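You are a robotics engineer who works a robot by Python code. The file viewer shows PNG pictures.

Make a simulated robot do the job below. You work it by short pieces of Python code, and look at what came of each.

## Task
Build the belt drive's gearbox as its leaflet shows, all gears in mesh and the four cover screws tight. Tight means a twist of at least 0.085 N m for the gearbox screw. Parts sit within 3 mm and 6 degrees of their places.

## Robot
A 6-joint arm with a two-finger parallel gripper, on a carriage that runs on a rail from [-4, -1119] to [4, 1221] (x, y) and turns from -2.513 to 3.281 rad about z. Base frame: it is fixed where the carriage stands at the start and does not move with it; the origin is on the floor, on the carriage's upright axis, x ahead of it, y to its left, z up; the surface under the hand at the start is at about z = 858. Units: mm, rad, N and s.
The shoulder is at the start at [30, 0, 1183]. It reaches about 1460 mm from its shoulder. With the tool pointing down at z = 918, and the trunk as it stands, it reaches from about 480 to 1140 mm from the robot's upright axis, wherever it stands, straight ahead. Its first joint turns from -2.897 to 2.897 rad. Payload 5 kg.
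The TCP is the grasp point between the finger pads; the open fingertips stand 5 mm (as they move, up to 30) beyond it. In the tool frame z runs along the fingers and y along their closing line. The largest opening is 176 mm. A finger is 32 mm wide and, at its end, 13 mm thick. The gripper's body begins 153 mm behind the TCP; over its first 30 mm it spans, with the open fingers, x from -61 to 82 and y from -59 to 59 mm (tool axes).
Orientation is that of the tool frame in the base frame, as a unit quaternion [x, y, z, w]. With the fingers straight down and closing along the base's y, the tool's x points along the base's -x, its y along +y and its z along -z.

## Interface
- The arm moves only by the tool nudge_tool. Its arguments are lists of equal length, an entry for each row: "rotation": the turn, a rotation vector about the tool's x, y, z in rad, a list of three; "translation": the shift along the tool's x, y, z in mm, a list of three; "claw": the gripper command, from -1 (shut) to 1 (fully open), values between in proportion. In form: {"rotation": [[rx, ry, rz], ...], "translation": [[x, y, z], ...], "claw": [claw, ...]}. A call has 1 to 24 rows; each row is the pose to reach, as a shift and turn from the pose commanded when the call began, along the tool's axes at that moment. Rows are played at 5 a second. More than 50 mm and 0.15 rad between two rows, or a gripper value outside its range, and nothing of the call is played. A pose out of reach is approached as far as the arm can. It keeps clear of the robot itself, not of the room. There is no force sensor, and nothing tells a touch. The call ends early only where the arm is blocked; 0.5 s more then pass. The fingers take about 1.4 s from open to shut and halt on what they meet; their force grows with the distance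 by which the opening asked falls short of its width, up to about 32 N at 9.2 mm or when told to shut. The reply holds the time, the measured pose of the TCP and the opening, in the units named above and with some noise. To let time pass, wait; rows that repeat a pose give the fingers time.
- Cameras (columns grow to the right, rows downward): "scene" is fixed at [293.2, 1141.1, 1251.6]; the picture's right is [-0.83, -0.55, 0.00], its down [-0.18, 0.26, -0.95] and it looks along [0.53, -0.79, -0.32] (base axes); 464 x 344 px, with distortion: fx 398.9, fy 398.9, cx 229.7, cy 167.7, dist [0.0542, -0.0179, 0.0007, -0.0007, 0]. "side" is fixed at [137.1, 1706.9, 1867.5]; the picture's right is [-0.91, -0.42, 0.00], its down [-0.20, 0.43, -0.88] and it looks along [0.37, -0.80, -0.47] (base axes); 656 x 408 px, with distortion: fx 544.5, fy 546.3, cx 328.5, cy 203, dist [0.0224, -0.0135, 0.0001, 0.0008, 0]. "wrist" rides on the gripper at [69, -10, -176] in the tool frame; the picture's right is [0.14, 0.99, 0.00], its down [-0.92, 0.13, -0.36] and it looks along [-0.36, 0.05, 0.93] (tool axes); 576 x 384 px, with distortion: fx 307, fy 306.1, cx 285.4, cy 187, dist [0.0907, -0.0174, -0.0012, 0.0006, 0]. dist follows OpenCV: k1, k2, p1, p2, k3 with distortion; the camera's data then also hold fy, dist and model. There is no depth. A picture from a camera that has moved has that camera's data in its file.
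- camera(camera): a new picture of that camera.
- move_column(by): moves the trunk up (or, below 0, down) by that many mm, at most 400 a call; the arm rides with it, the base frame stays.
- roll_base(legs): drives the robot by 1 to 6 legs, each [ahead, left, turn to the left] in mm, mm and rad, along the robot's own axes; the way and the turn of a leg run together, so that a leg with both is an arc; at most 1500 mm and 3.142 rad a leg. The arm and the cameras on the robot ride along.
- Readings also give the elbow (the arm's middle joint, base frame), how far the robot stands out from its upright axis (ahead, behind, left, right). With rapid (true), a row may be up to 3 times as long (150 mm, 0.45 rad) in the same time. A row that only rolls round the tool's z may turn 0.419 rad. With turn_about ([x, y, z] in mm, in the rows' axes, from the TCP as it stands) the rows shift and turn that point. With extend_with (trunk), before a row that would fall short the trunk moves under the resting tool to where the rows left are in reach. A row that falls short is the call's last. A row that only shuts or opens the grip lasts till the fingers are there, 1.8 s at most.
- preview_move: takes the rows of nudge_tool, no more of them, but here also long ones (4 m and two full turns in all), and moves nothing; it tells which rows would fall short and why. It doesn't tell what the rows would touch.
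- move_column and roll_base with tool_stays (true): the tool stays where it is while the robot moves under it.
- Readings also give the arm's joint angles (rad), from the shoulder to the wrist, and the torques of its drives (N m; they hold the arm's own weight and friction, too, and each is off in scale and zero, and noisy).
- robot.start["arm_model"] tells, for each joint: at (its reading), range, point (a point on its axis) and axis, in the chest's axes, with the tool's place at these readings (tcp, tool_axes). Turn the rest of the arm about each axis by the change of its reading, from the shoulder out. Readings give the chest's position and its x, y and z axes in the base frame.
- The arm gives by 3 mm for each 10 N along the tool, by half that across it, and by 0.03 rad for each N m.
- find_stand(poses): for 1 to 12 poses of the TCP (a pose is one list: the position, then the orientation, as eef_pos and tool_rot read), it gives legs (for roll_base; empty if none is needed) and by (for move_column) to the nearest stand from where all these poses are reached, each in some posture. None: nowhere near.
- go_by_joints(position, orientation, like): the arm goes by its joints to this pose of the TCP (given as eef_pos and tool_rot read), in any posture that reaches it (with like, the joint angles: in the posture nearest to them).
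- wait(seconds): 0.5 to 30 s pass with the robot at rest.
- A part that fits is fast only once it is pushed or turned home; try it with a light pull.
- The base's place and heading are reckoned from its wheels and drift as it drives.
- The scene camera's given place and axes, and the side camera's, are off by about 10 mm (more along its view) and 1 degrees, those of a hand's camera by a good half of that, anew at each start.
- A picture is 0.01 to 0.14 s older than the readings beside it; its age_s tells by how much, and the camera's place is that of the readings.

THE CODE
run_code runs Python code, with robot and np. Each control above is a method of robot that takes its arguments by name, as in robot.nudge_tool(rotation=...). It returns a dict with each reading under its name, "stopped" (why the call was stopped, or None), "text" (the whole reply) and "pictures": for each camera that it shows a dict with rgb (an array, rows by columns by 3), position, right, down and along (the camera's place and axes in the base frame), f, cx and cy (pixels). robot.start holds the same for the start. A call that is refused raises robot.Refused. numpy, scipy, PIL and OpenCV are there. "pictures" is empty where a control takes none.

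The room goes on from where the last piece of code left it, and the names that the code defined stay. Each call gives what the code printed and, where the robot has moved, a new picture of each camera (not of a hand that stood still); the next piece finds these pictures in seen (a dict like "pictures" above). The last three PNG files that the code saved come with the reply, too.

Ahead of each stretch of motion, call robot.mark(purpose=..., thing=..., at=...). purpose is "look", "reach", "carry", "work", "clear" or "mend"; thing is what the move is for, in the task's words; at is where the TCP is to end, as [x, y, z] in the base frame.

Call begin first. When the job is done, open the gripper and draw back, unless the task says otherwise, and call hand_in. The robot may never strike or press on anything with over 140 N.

Request:
begin()

```text
The code runs in /workdir/runs/start0.
time_s: 0.0
eef_pos: [729.4, -4.5, 1196.7]
tool_rot: [-0.001, 1.0, 0.0, 0.0]
grip_width: 176.0
joint angles: [0.007, 0.393, 0.0, 1.796, 0.0, 0.951, -0.007]
joint torques: [1.58, -50.29, 2.97, -17.92, 0.39, 0.25, 0.02]
elbow: [321.0, -2.5, 1764.9]
trunk travel left (down, up): [-150.0, 200.0]
robot x, y, heading: [2.8, -0.2, 0.003]
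stands out: [791.0, 247.0, 1452.0, 1349.0]
chest position: [0.4, 0.5, 1182.7]
chest axes: [[1.0, 0.0, 0.0], [0.0, 1.0, 0.0], [0.0, 0.0, 1.0]]
at 0 s; pictures: scene, wrist, side
```

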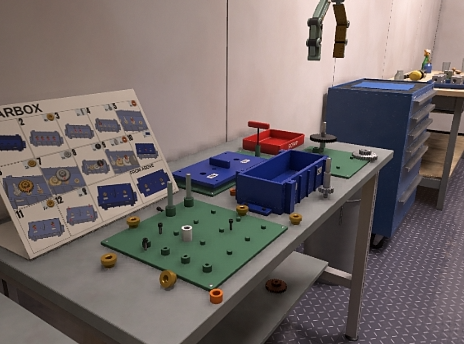

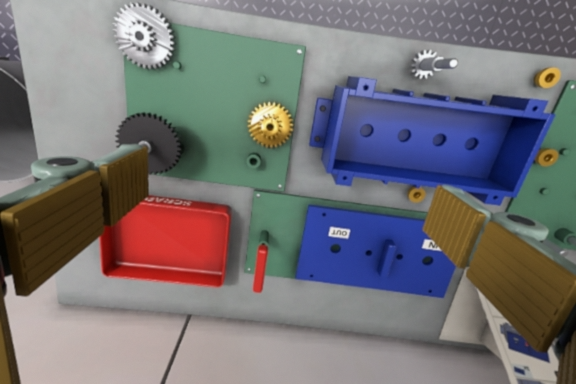

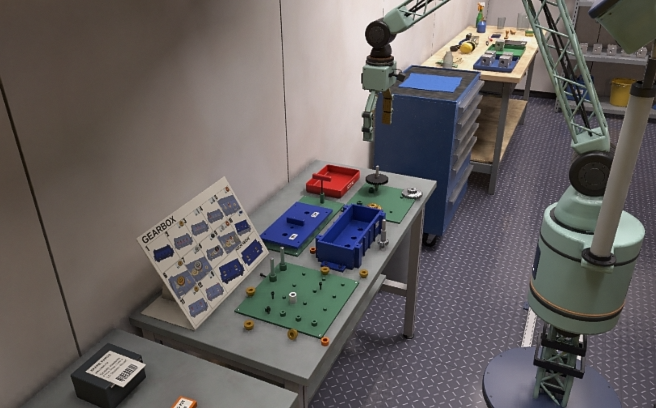

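```python
from PIL import Image
import cv2, json
print(robot.start.keys())
for k,v in robot.start.items():
    if k!='pictures': print(k, v)
for k,p in robot.start['pictures'].items():
    print(k,{a:b for a,b in p.items() if a!='rgb'})
def up(p, name, box=None, s=3):
    im=Image.fromarray(p['rgb'] if isinstance(p,dict) else p)
    if box: im=im.crop(box)
    im=im.resize((int(im.width*s),int(im.height*s)),Image.LANCZOS); im.save(name)
P=robot.start['pictures']
up(P['scene'],'a.png',(0,80,200,270),6)
up(P['wrist'],'b.png',None,2.5)
up(P['side'],'c.png',(120,150,450,360),4)
```

```text
dict_keys(['stopped', 'text', 'time_s', 'eef_pos', 'tool_rot', 'grip_width', 'joint angles', 'joint torques', 'elbow', 'trunk travel left (down, up)', 'robot x, y, heading', 'stands out', 'chest position', 'chest axes', 'pictures', 'arm_model'])
stopped None
text time_s: 0.0
eef_pos: [729.4, -4.5, 1196.7]
tool_rot: [-0.001, 1.0, 0.0, 0.0]
grip_width: 176.0
joint angles: [0.007, 0.393, 0.0, 1.796, 0.0, 0.951, -0.007]
joint torques: [1.58, -50.29, 2.97, -17.92, 0.39, 0.25, 0.02]
elbow: [321.0, -2.5, 1764.9]
trunk travel left (down, up): [-150.0, 200.0]
robot x, y, heading: [2.8, -0.2, 0.003]
stands out: [791.0, 247.0, 1452.0, 1349.0]
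chest position: [0.4, 0.5, 1182.7]
chest axes: [[1.0, 0.0, 0.0], [0.0, 1.0, 0.0], [0.0, 0.0, 1.0]]
time_s 0.0
eef_pos [729.4, -4.5, 1196.7]
tool_rot [-0.001, 1.0, 0.0, 0.0]
grip_width 176.0
joint angles [0.007, 0.393, 0.0, 1.796, 0.0, 0.951, -0.007]
joint torques [1.58, -50.29, 2.97, -17.92, 0.39, 0.25, 0.02]
elbow [321.0, -2.5, 1764.9]
trunk travel left (down, up) [-150.0, 200.0]
robot x, y, heading [2.8, -0.2, 0.003]
stands out [791.0, 247.0, 1452.0, 1349.0]
chest position [0.4, 0.5, 1182.7]
chest axes [[1.0, 0.0, 0.0], [0.0, 1.0, 0.0], [0.0, 0.0, 1.0]]
arm_model {'at': [0.00681, 0.3934, 0.0, 1.79664, 0.0, 0.95173, -0.00681], 'range': [[-2.86234, 2.86234], [-1.46608, 2.05949], [0.0, 0.0], [0.03491, 2.56563], [-2.86234, 2.86234], [-2.00713, 2.00713], [-3.00197, 3.00197]], 'point': [[30.0, 0.0, -178.0], [30.0, 0.0, 0.0], [104.7, -0.5, 180.0], [320.6, -2.0, 582.7], [469.3, -3.0, 532.0], [729.7, -4.7, 346.4], [729.7, -4.7, 276.4]], 'axis': [[0.0, 0.0, -1.0], [0.0067, 1.0, 0.0], [0.0, 0.0, 0.0], [0.0067, 1.0, 0.0], [0.8144, -0.0055, -0.5803], [0.0067, 1.0, 0.0], [0.0, 0.0, -1.0]], 'slides': [False, False, False, False, False, False, False], 'tcp': [729.7, -4.7, 13.4], 'tool_axes': [[-1.0, -0.0001, 0.0], [-0.0001, 1.0, 0.0], [0.0, 0.0, -1.0]]}
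scene {'position': array([ 293.2, 1141.1, 1251.6]), 'right': array([-0.832 , -0.5548,  0.    ]), 'down': array([-0.1757,  0.2636, -0.9485]), 'along': array([ 0.5262, -0.7892, -0.3168]), 'f': 398.9, 'cx': 229.7, 'cy': 167.7, 'fy': 398.9, 'dist': array([ 0.0542, -0.0179,  0.0007, -0.0007,  0.    ]), 'model': 'radial', 'age_s': 0.095}
wrist {'position': array([ 660.3,  -13.8, 1373.1]), 'right': array([-1.379e-01,  9.904e-01,  6.000e-04]), 'down': array([0.9229, 0.1283, 0.3631]), 'along': array([ 0.3596,  0.0506, -0.9317]), 'f': 307.0, 'cx': 285.4, 'cy': 187.0, 'fy': 306.1, 'dist': array([ 0.0907, -0.0174, -0.0012,  0.0006,  0.    ]), 'model': 'radial', 'age_s': 0.084}
side {'position': array([ 137.1, 1706.9, 1867.5]), 'right': array([-0.9094, -0.416 ,  0.    ]), 'down': array([-0.195 ,  0.4263, -0.8833]), 'along': array([ 0.3675, -0.8032, -0.4688]), 'f': 544.5, 'cx': 328.5, 'cy': 203.0, 'fy': 546.3, 'dist': array([ 0.0224, -0.0135,  0.0001,  0.0008,  0.    ]), 'model': 'radial', 'age_s': 0.089}
at 0 s; pictures: a.png, b.png, c.png
```

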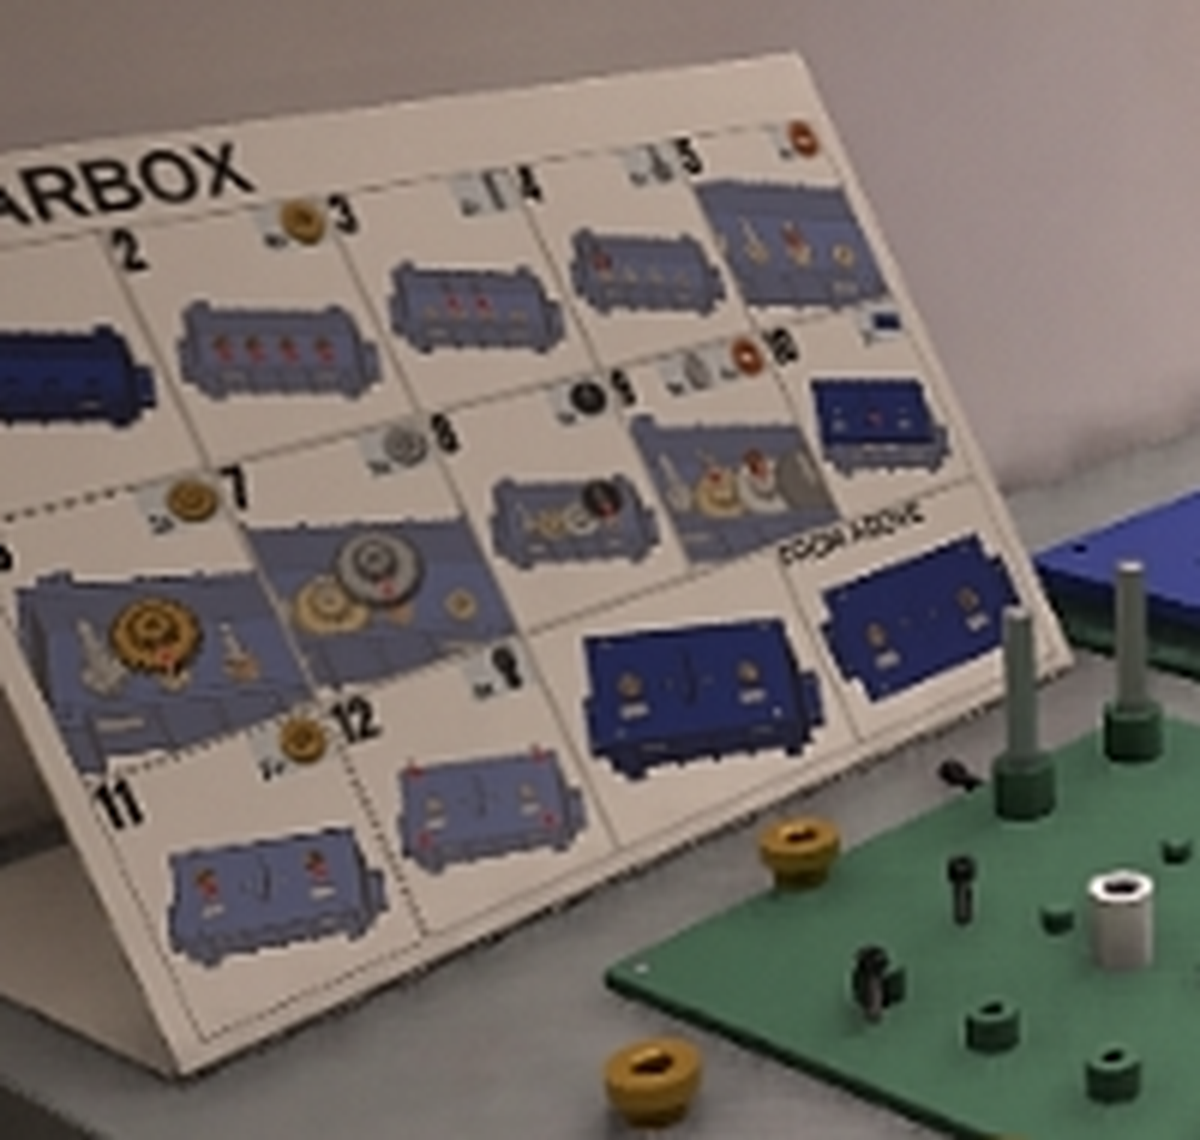

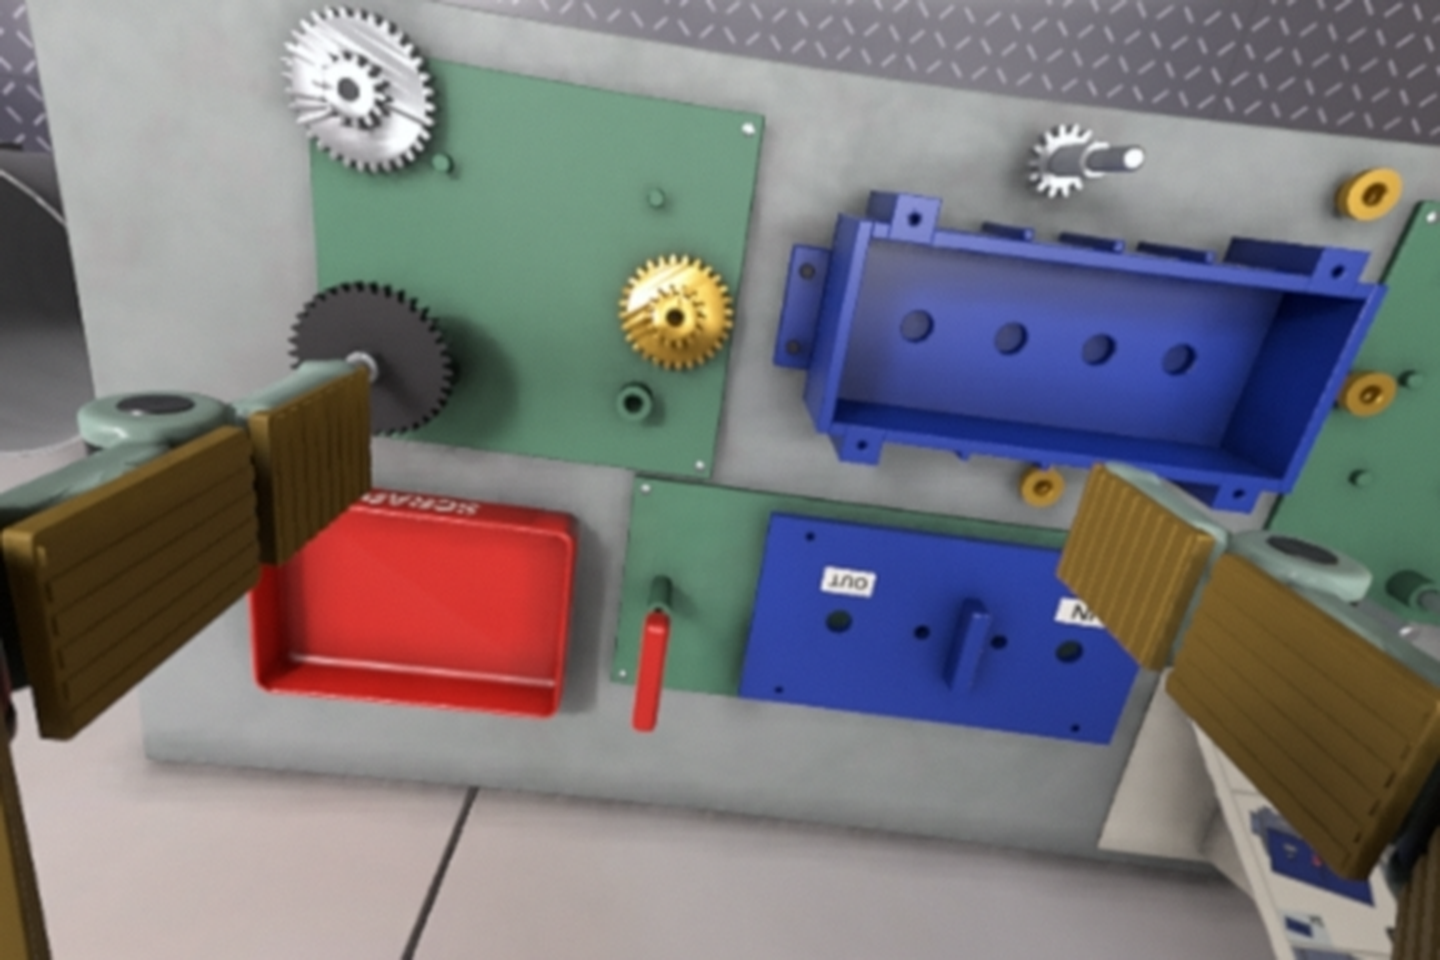

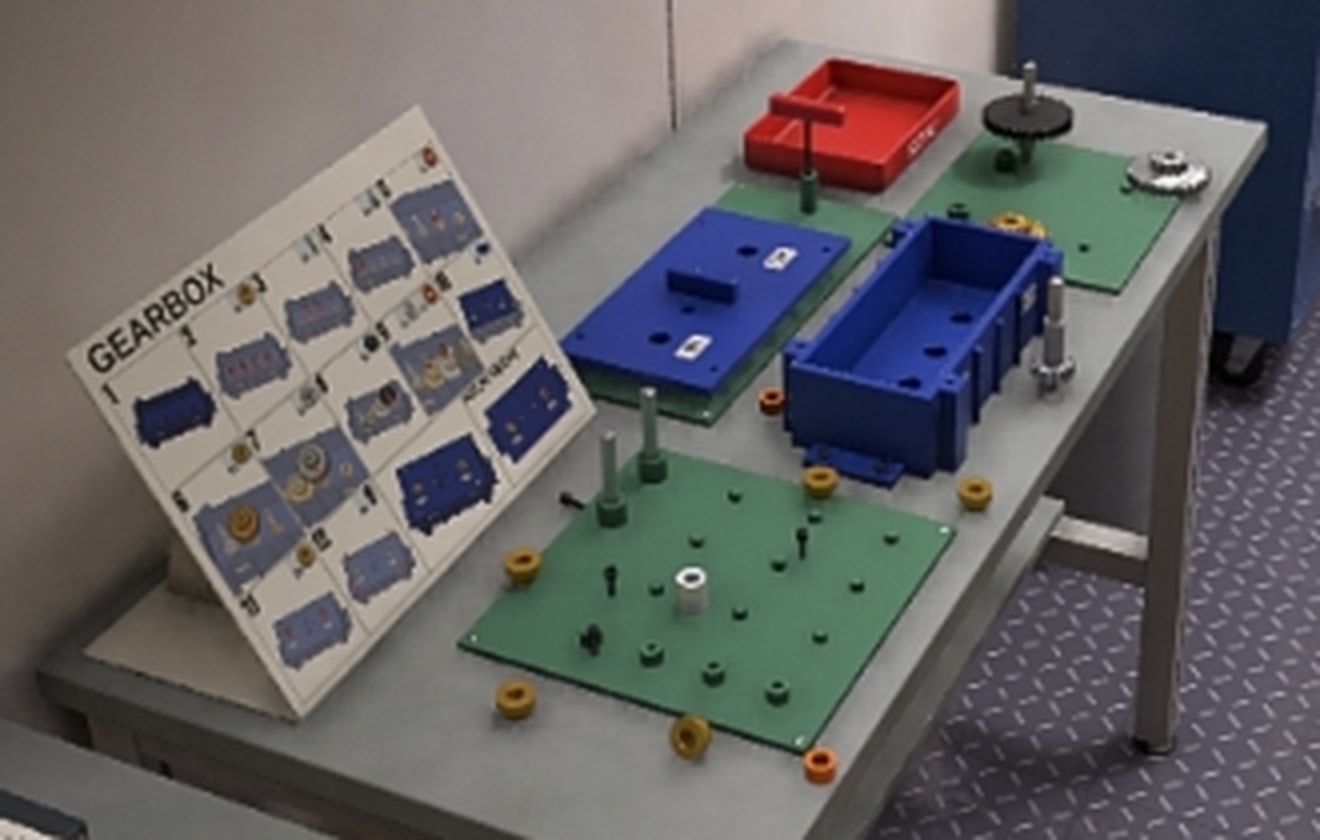

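```python
import time
from scipy.spatial.transform import Rotation as R
def snap(cam,n=6):
    ims=[];rs=[]
    for i in range(n):
        r=robot.camera(camera=cam); p=r['pictures'][cam]; ims.append(p['rgb'].astype(np.float32)); rs.append(r)
    q=dict(p); q['rgb']=np.clip(np.mean(ims,0)+.5,0,255).astype(np.uint8); q['f32']=np.mean(ims,0)
    q['r']=rs
    return q
S0=snap('scene',12); D0=snap('side',12); W0=snap('wrist',8)
print(W0['r'][0].keys()); print(W0['r'][0]['text'])
for r in W0['r']: print(r.get('eef_pos'), r.get('tool_rot'), r['pictures']['wrist']['position'], r['pictures']['wrist']['along'])
up(S0,'a.png',(0,80,180,270),7)
up(S0,'b.png',(90,160,310,310),6)
up(D0,'c.png',(225,230,385,355),8)
```

```text
dict_keys(['stopped', 'text', 'taken', 'pictures'])
taken
None None [ 660.3  -13.8 1373.1] [ 0.3596  0.0506 -0.9317]
None None [ 660.3  -13.8 1373.1] [ 0.3596  0.0506 -0.9317]
None None [ 660.3  -13.8 1373.1] [ 0.3596  0.0506 -0.9317]
None None [ 660.3  -13.8 1373.1] [ 0.3596  0.0506 -0.9317]
None None [ 660.3  -13.8 1373.1] [ 0.3596  0.0506 -0.9317]
None None [ 660.3  -13.8 1373.1] [ 0.3596  0.0506 -0.9317]
None None [ 660.3  -13.8 1373.1] [ 0.3596  0.0506 -0.9317]
None None [ 660.3  -13.8 1373.1] [ 0.3596  0.0506 -0.9317]
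at 0 s; pictures: a.png, b.png, c.png
```

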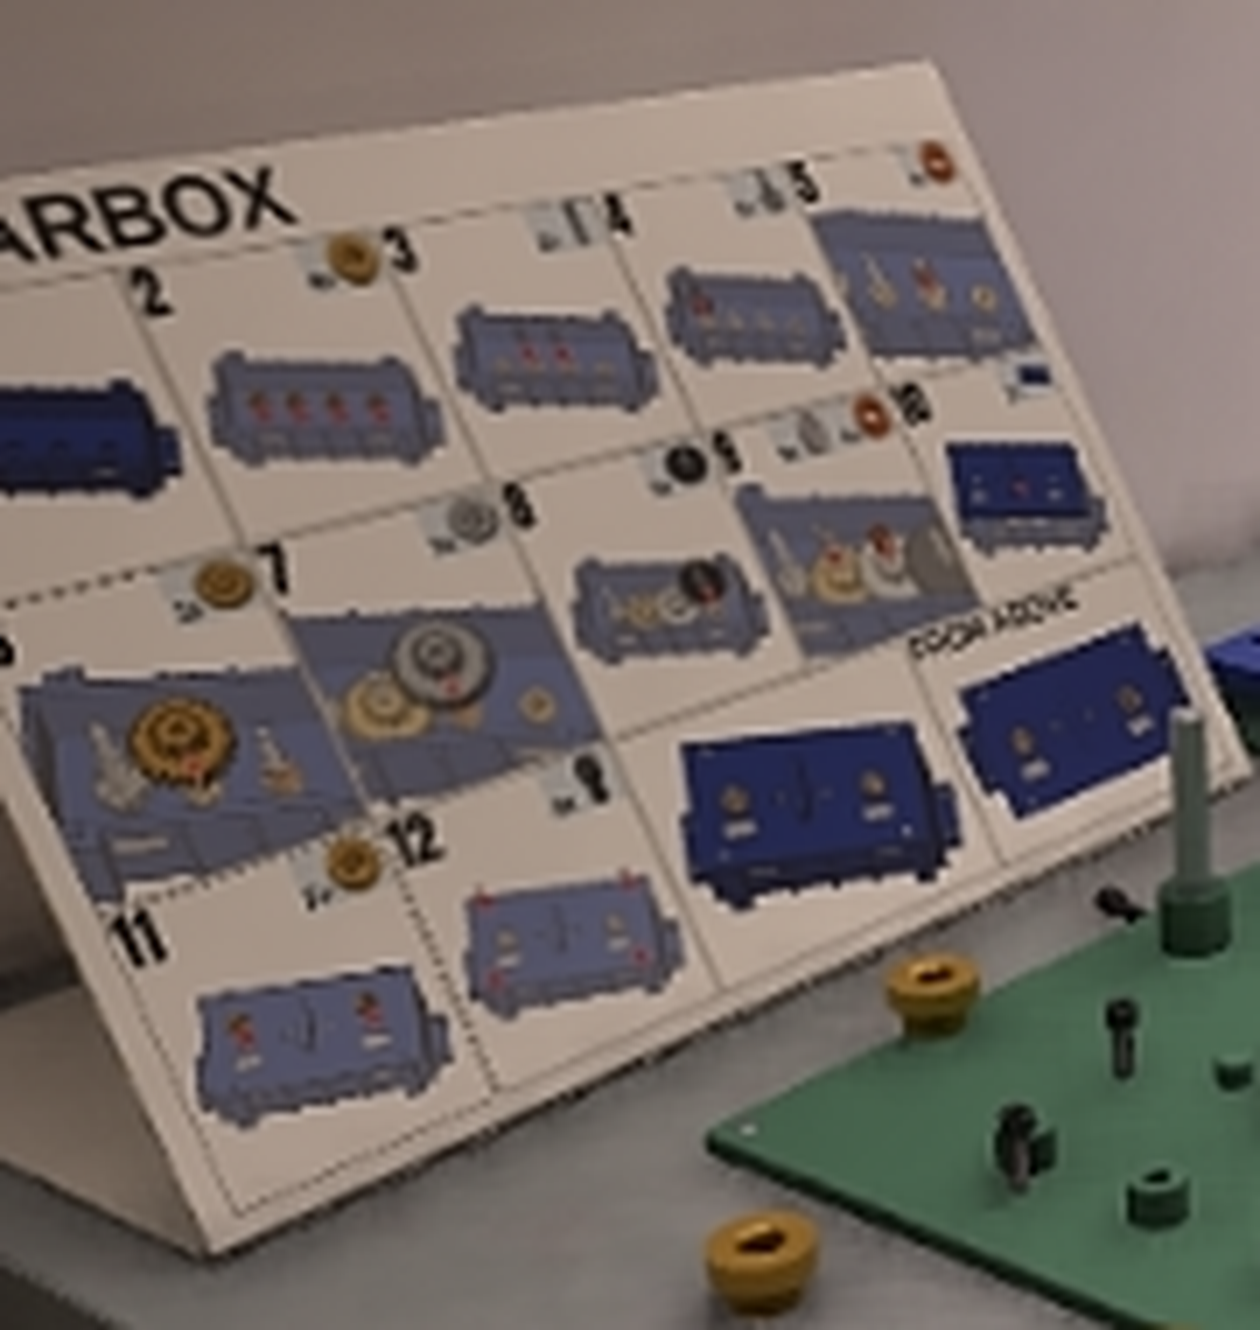

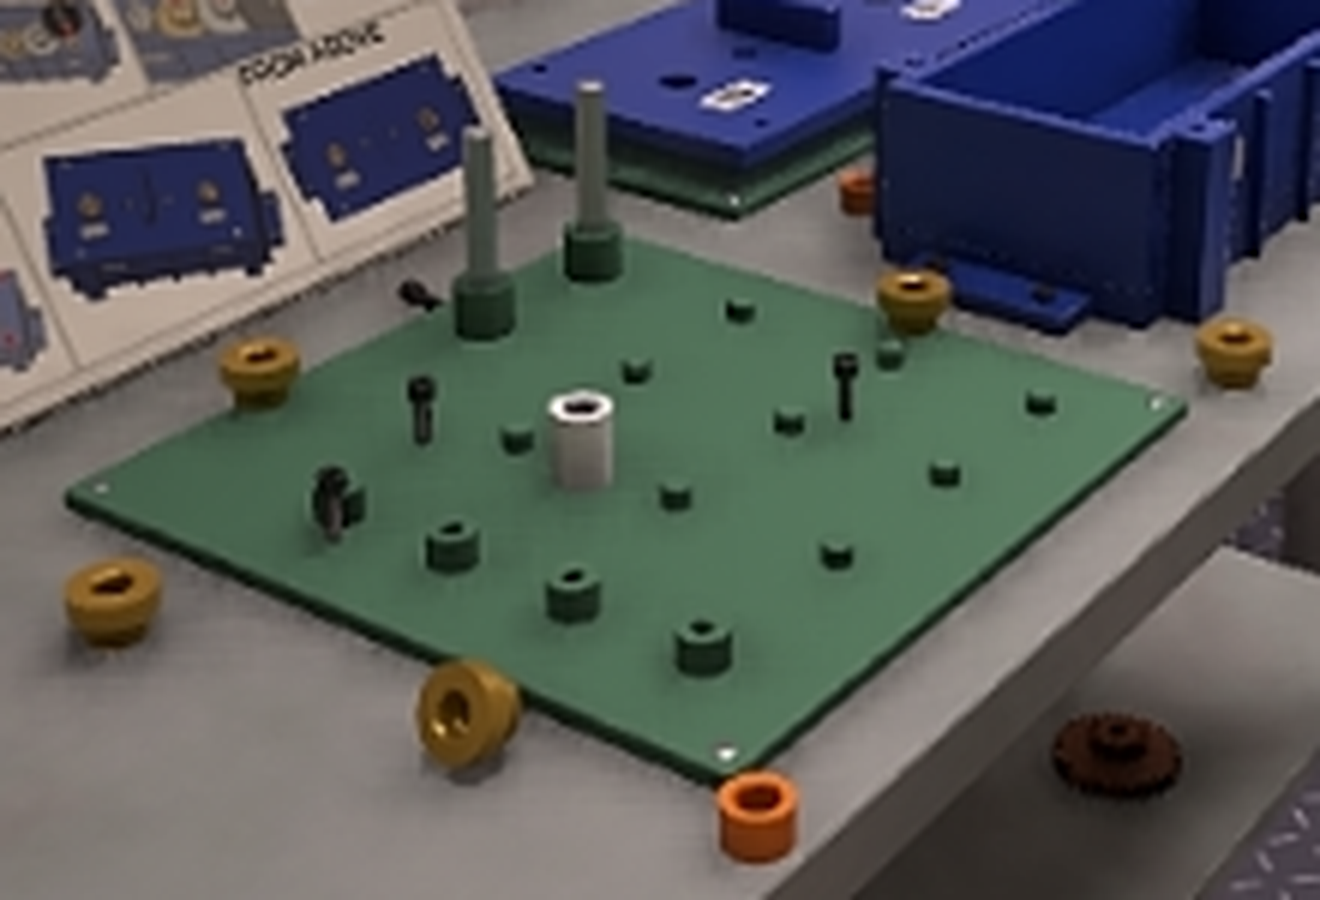

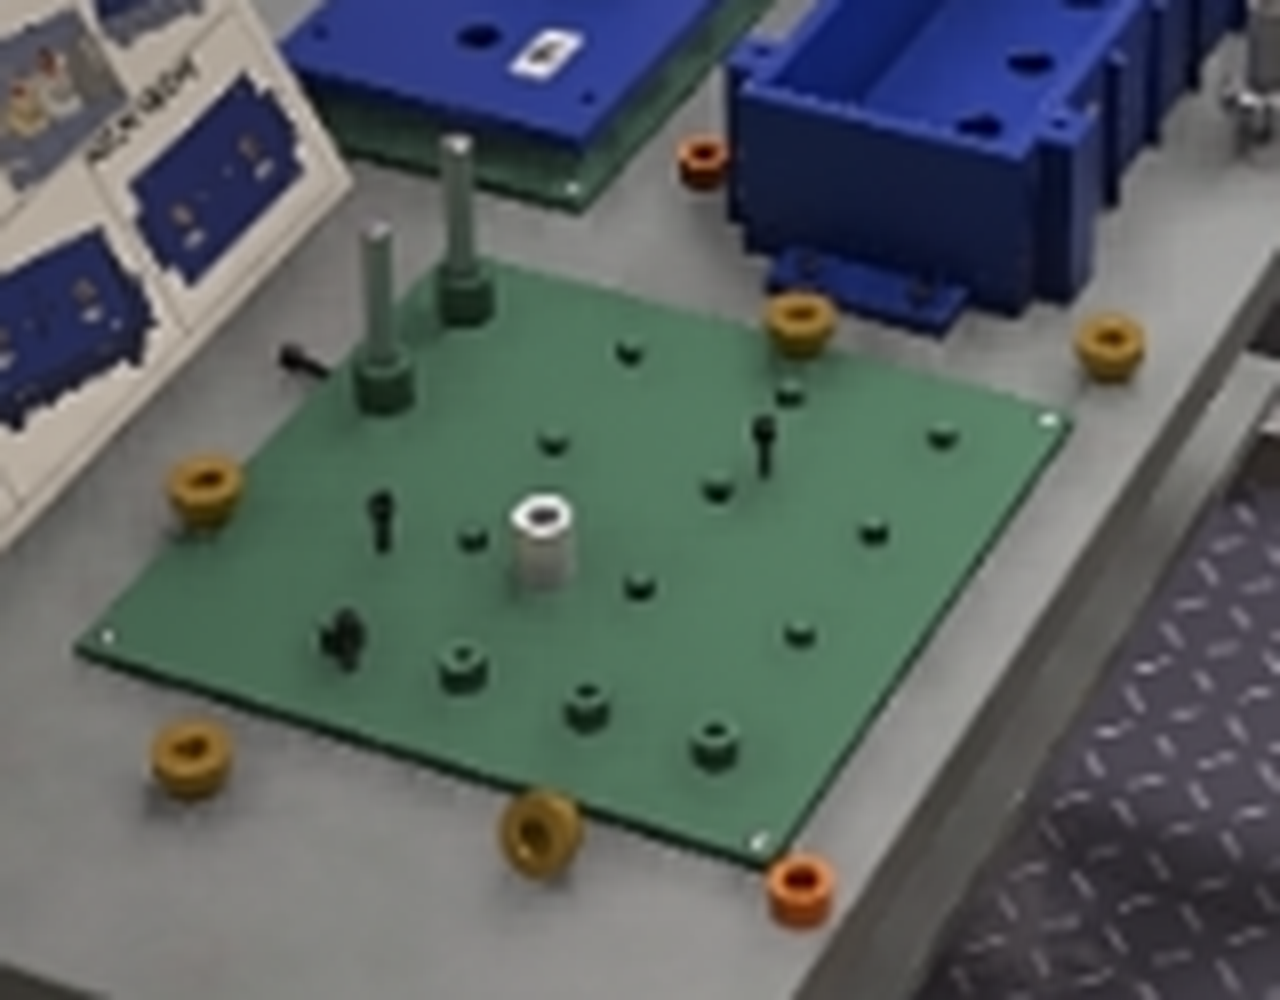

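```python
def Kd(p): return np.array([[p['f'],0,p['cx']],[0,p['fy'],p['cy']],[0,0,1.]]), np.array(p['dist'],float)
def Rc(p):
    M=np.array([p['right'],p['down'],p['along']],float).T
    U,_,Vt=np.linalg.svd(M); return U@Vt
def ray(p,uv):
    K,d=Kd(p); x=cv2.undistortPointsIter(np.array([[uv]],float),K,d,None,None,(cv2.TERM_CRITERIA_COUNT|cv2.TERM_CRITERIA_EPS,50,1e-10))[0,0]
    v=Rc(p)@np.array([x[0],x[1],1.]); return np.array(p['position'],float), v/np.linalg.norm(v)
def onz(p,uv,z):
    o,v=ray(p,uv); return o+v*(z-o[2])/v[2]
def proj(p,X):
    X=np.atleast_2d(np.array(X,float)); K,d=Kd(p); Xc=(X-p['position'])@Rc(p)
    x=Xc[:,0]/Xc[:,2]; y=Xc[:,1]/Xc[:,2]; r2=x*x+y*y; k=1+d[0]*r2+d[1]*r2*r2
    xd=x*k+2*d[2]*x*y+d[3]*(r2+2*x*x); yd=y*k+d[2]*(r2+2*y*y)+2*d[3]*x*y
    return np.stack([K[0,0]*xd+K[0,2],K[1,1]*yd+K[1,2]],1)
def tri(obs):
    A=np.zeros((3,3));b=np.zeros(3); rs=[]
    for p,uv in obs:
        o,v=ray(p,uv); M=np.eye(3)-np.outer(v,v); A+=M;b+=M@o; rs.append((o,M))
    X=np.linalg.solve(A,b); return X,[round(float(np.linalg.norm(M@(X-o))),2) for o,M in rs]
def ortho(p,z,x0,x1,y0,y1,s=3,name=None,grid=20):
    # top view: picture up = +x, picture left = +y
    xs=x1-(np.arange(int((x1-x0)*s))+.5)/s; ys=y1-(np.arange(int((y1-y0)*s))+.5)/s
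    X,Y=np.meshgrid(xs,ys,indexing='ij'); uv=proj(p,np.stack([X.ravel(),Y.ravel(),np.full(X.size,z)],1)).reshape(X.shape+(2,)).astype(np.float32)
    im=cv2.remap(p['rgb'],uv[...,0],uv[...,1],cv2.INTER_CUBIC)
    if grid:
        im=im.copy()
        for x in np.arange(np.ceil(x0/grid)*grid,x1,grid):
            r=int((x1-x)*s); cv2.line(im,(0,r),(12,r),(255,255,0),1); cv2.putText(im,str(int(x)),(14,r+4),0,.4,(255,255,0),1)
            for y in np.arange(np.ceil(y0/grid)*grid,y1,grid):
                c=int((y1-y)*s); cv2.circle(im,(c,r),1,(255,255,0),-1)
        for y in np.arange(np.ceil(y0/grid)*grid,y1,grid):
            c=int((y1-y)*s); cv2.line(im,(c,0),(c,12),(255,255,0),1); cv2.putText(im,str(int(y)),(c-12,24),0,.4,(255,255,0),1)
    if name: Image.fromarray(im).save(name)
    return im
np.set_printoptions(precision=2,suppress=True,linewidth=150)
ortho(W0,860,500,1100,-400,450,1.7,'a.png',50)
ortho(S0,860,500,1100,-100,750,1.7,'b.png',50)
ortho(D0,860,500,1100,-100,750,1.7,'c.png',50)
```

```text
at 0 s; pictures: a.png, b.png, c.png
```

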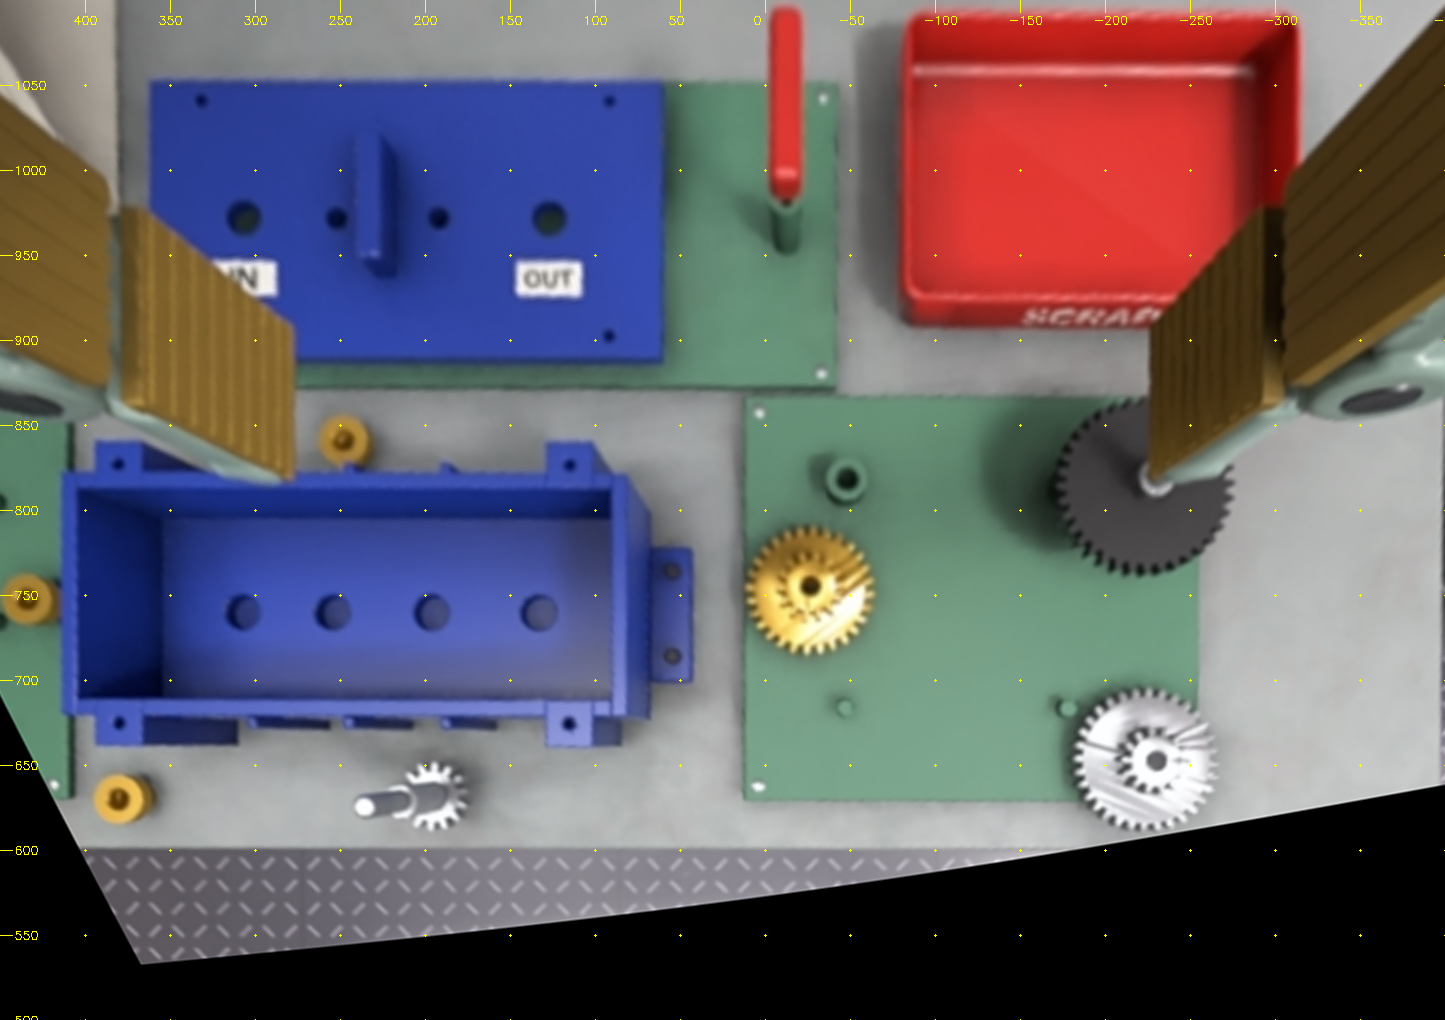

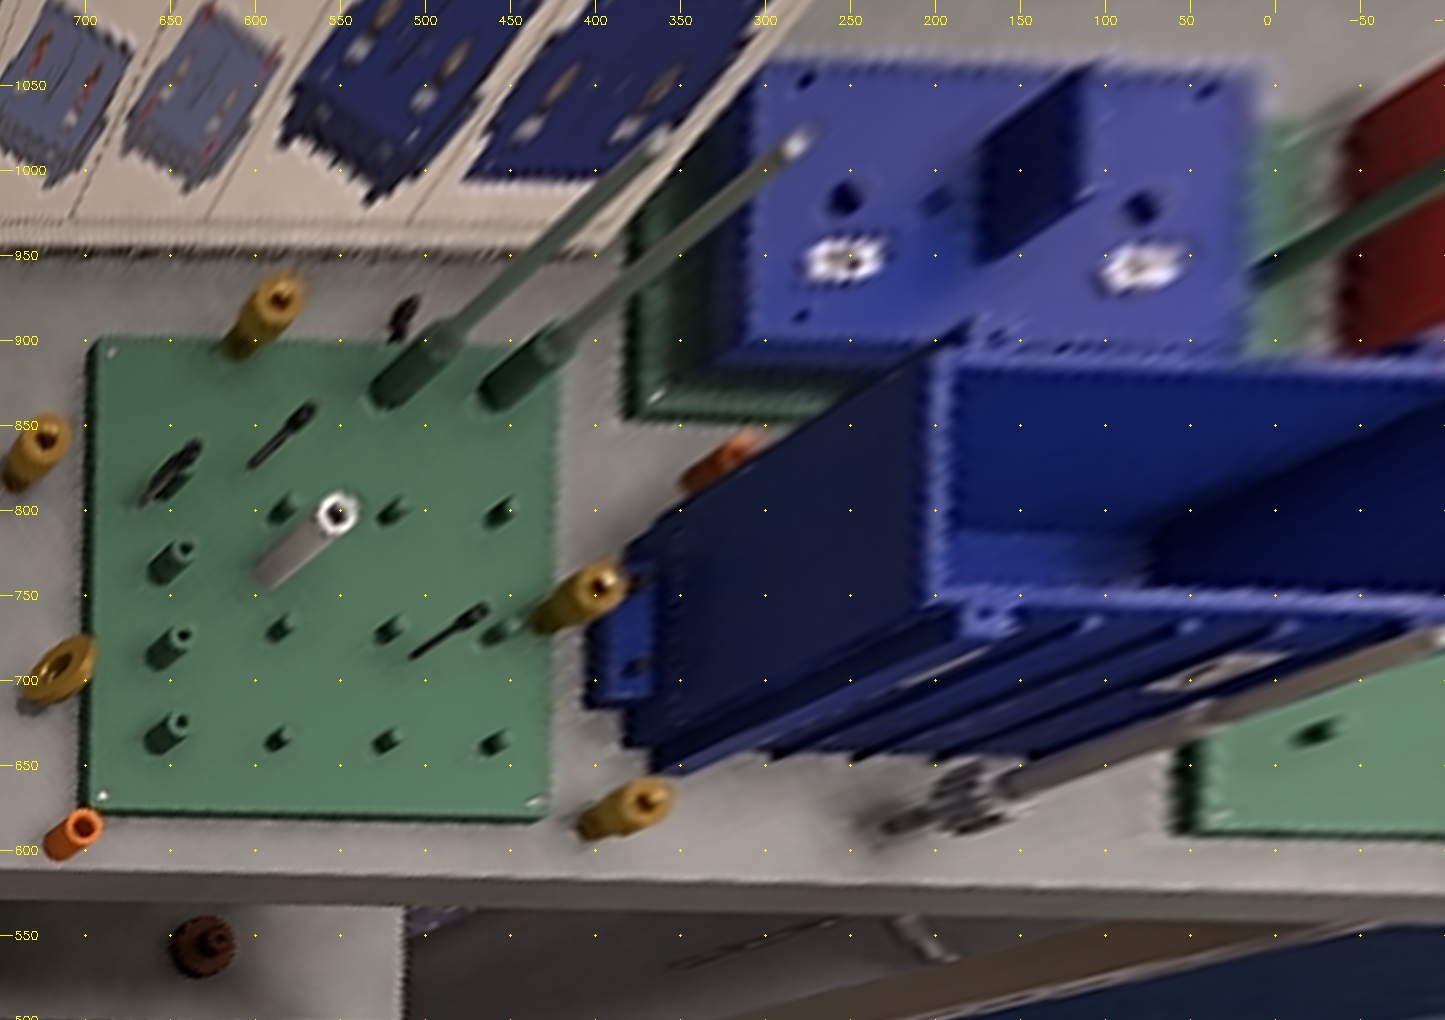

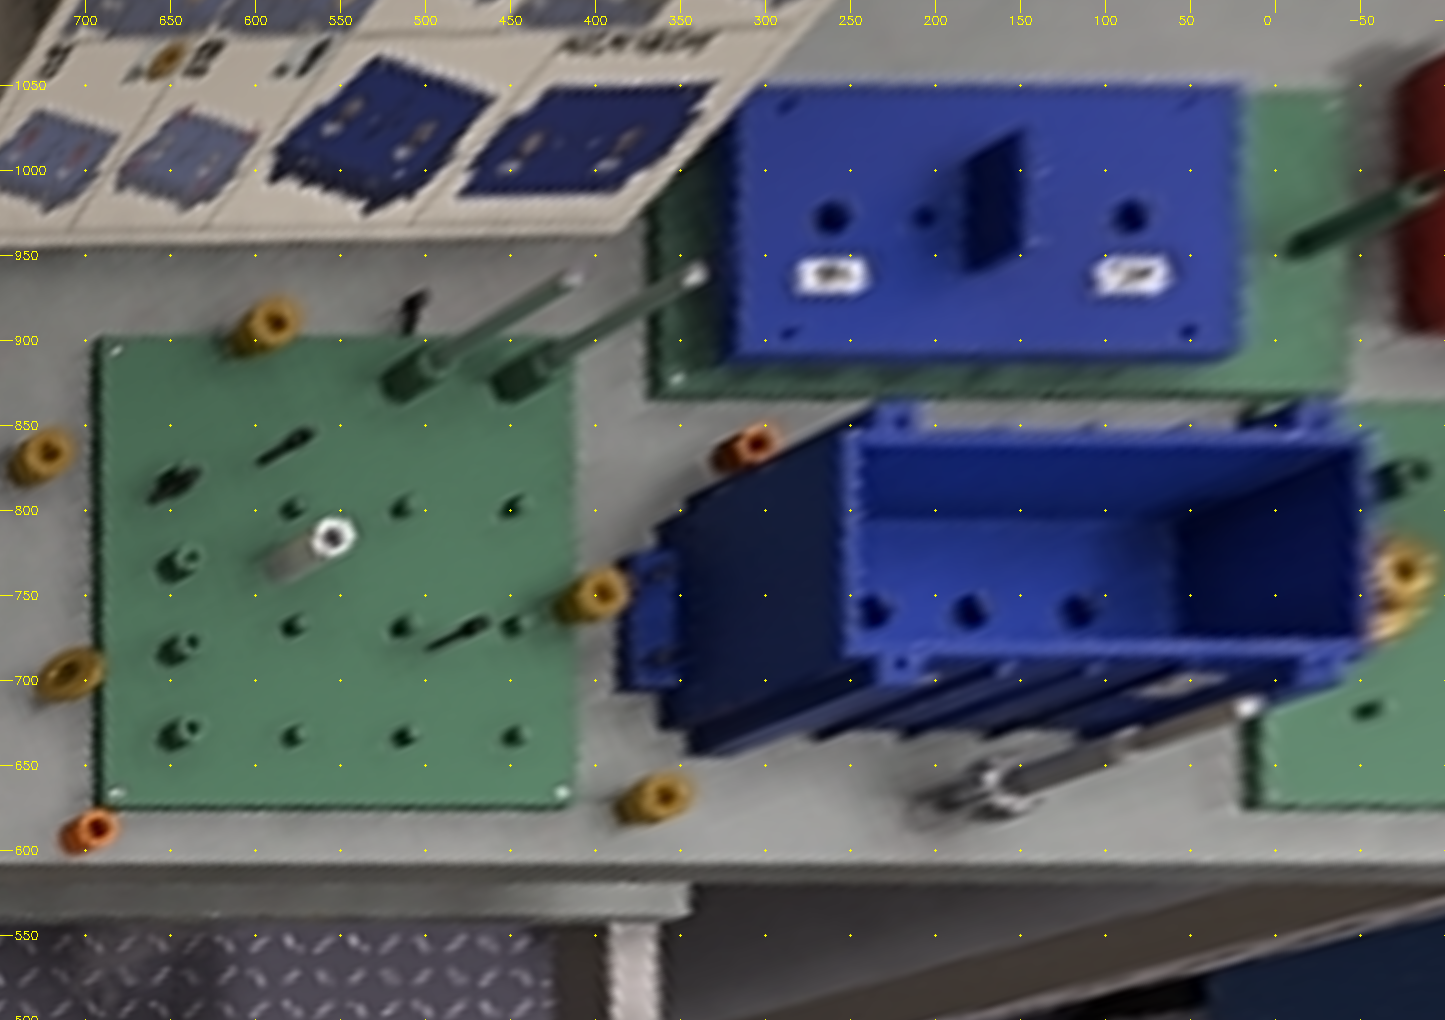

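```python
from scipy.spatial.transform import Slerp
print('leaflet top right',tri([(S0,(133,88.6)),(D0,(224.5,175.8))]))
R0=R.from_quat([0,1,0,0])
def Rz(a): return R.from_rotvec([0,0,a])
def ori(yaw=0,tilt=0):
    # yaw (deg) about base z; tilt (deg) about the closing axis, + leans the fingers toward the side away from the camera (ahead at yaw 0)
    return Rz(np.radians(yaw))*R.from_rotvec([0,-np.radians(tilt),0])*R0
def claw(w): return float(np.clip(w/88.-1,-1,1))
ST={'p':np.array([729.7,-4.4,1196.4]),'R':R0,'w':176.}
LOG=[]; VIEWS={}
def plan(wps,v=220.,vr=0.68,acc=500.):
    # wps: dicts p,R,w,(r blend radius),(v speed of the leg that ends here)
    P=[ST['p'].copy()];Q=[ST['R']];W=[ST['w']];V=[v];B=[0]
    for w in wps:
        P.append(np.array(w.get('p',P[-1]),float));Q.append(w.get('R',Q[-1]));W.append(w.get('w',W[-1]));V.append(w.get('v',v));B.append(w.get('r',30.))
    n=len(P); L=[max(np.linalg.norm(P[i+1]-P[i]),(Q[i].inv()*Q[i+1]).magnitude()*v/vr,1e-6) for i in range(n-1)]
    S=np.r_[0,np.cumsum(L)]; s=np.linspace(0,S[-1],max(60,int(S[-1]*2)))
    pos=np.stack([np.interp(s,S,[p[k] for p in P]) for k in range(3)],1)
    for i in range(1,n-1):
        b=min(B[i],L[i-1]/2,L[i]/2)
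        if b<=0: continue
        a=P[i]+(P[i-1]-P[i])*b/L[i-1]; c=P[i]+(P[i+1]-P[i])*b/L[i]
        m=abs(s-S[i])<b; t=((s[m]-S[i]+b)/(2*b))[:,None]; pos[m]=(1-t)**2*a+2*t*(1-t)*P[i]+t*t*c
    vm=np.array([V[min(n-1,max(1,np.searchsorted(S,x)))] for x in s],float); ds=s[1]-s[0]; vm[0]=vm[-1]=min(20,vm[0],vm[-1])
    for i in range(1,len(s)): vm[i]=min(vm[i],np.sqrt(vm[i-1]**2+2*acc*ds))
    for i in range(len(s)-2,-1,-1): vm[i]=min(vm[i],np.sqrt(vm[i+1]**2+2*acc*ds))
    t=np.r_[0,np.cumsum(ds*2/(vm[1:]+vm[:-1]))]; N=max(1,int(np.ceil(t[-1]/.2-1e-6))); sr=np.interp(np.arange(1,N+1)*t[-1]/N,t,s)
    sr=np.clip(sr,0,S[-1]); sl=Slerp(S,R.concatenate(Q))
    return [(np.array([np.interp(x,s,pos[:,k]) for k in range(3)]),sl(x),float(np.interp(x,S,W))) for x in sr]
def rel(rows):
    Ri=ST['R'].inv()
    return dict(rotation=[(Ri*q).as_rotvec().tolist() for p,q,w in rows],translation=[Ri.apply(p-ST['p']).tolist() for p,q,w in rows],claw=[claw(w) for p,q,w in rows])
def show(r):
    e=np.array(r['eef_pos'])-ST['p']; a=(R.from_quat(r['tool_rot'])*ST['R'].inv()).as_rotvec()*1000
    print('t',r['time_s'],'pos',r['eef_pos'],'err',e,'mrad',a.round(0),'w',r['grip_width'],'tq',r['joint torques'],'STOP '+str(r['stopped']) if r['stopped'] else '')
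def play(rows,quiet=False,**kw):
    global last
    k=int(np.ceil(len(rows)/24)); m=int(np.ceil(len(rows)/k))
    for i in range(0,len(rows),m):
        ch=rows[i:i+m]; r=robot.nudge_tool(**rel(ch),**kw); last=r
        ST['p'],ST['R'],ST['w']=ch[-1][0].copy(),ch[-1][1],ch[-1][2]
        LOG.append((dict(ST),{a:b for a,b in r.items() if a!='pictures'}))
        if not quiet or r['stopped']: show(r)
        if r['stopped']: print(r['text']); raise RuntimeError('stopped')
    return r
def go(*wps,quiet=False,**kw): return play(plan(list(wps),**kw),quiet=quiet)
def view(name,n=5):
    q=snap('wrist',n); del q['r']; q['cmd']=dict(ST); q['read']={a:b for a,b in last.items() if a!='pictures'}; VIEWS[name]=q; return q
W0['cmd']=dict(ST); VIEWS['start']=W0
robot.mark(purpose='reach',thing='gearbox parts on the bench',at=[729,256,1197])
r=robot.roll_base(legs=[[0,260,0]]); last=r
print(r['text'], r['pictures'].keys())
```

```text
leaflet top right (array([1118.89,  376.27, 1110.35]), [1.86, 1.86])
time_s: 2.0
eef_pos: [730.7, 255.0, 1195.0]
tool_rot: [-0.004, 1.0, 0.0, -0.001]
grip_width: 176.0
joint angles: [0.007, 0.393, 0.0, 1.796, -0.002, 0.951, -0.005]
joint torques: [1.71, -51.32, 2.39, -17.67, 0.33, 0.17, 0.2]
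elbow: [321.9, 256.0, 1768.5]
trunk travel left (down, up): [-150.0, 200.0]
robot x, y, heading: [2.8, 254.0, 0.007]
stands out: [791.0, 247.0, 1199.0, 1604.0]
chest position: [1.3, 253.6, 1182.6]
chest axes: [[1.0, 0.0076, -0.0001], [-0.0076, 1.0, 0.0001], [0.0001, 0.0, 1.0]] dict_keys([])
at 2 s; pictures: scene, wrist, side
```

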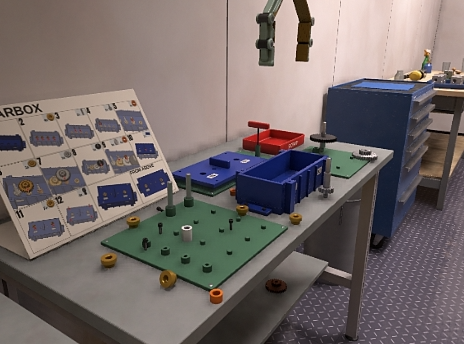

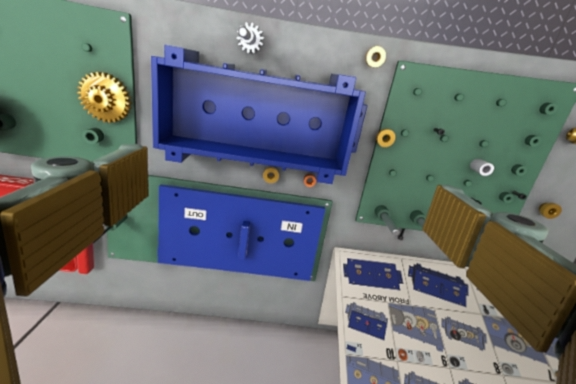

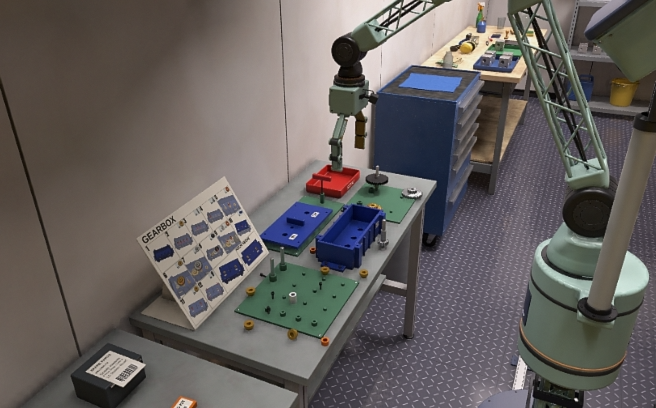

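```python
ST['p']=np.array([730.9,254.7,1195.6]); ST['R']=Rz(0.0076)*R0
W1=view('over',8); S1=snap('scene',6); D1=snap('side',6)
def rect(p,o,u,v,w,h,s=3):
    a=(np.arange(int(w*s))+.5)/s; b=(np.arange(int(h*s))+.5)/s; A,B=np.meshgrid(a,b)
    X=np.array(o)+A[...,None]*np.array(u)+B[...,None]*np.array(v)
    uv=proj(p,X.reshape(-1,3)).reshape(A.shape+(2,)).astype(np.float32)
    return cv2.remap(p['rgb'],uv[...,0],uv[...,1],cv2.INTER_CUBIC)
Image.fromarray(rect(W1,[1119,810,1110],[0,-1,0],[-.541,0,-.841],450,310,3)).save('a.png')
Image.fromarray(rect(S0,[1119,810,1110],[0,-1,0],[-.541,0,-.841],450,310,3)).save('b.png')
up(S1,'c.png',(235,0,335,80),10)
```

```text
at 2 s; pictures: a.png, b.png, c.png
```

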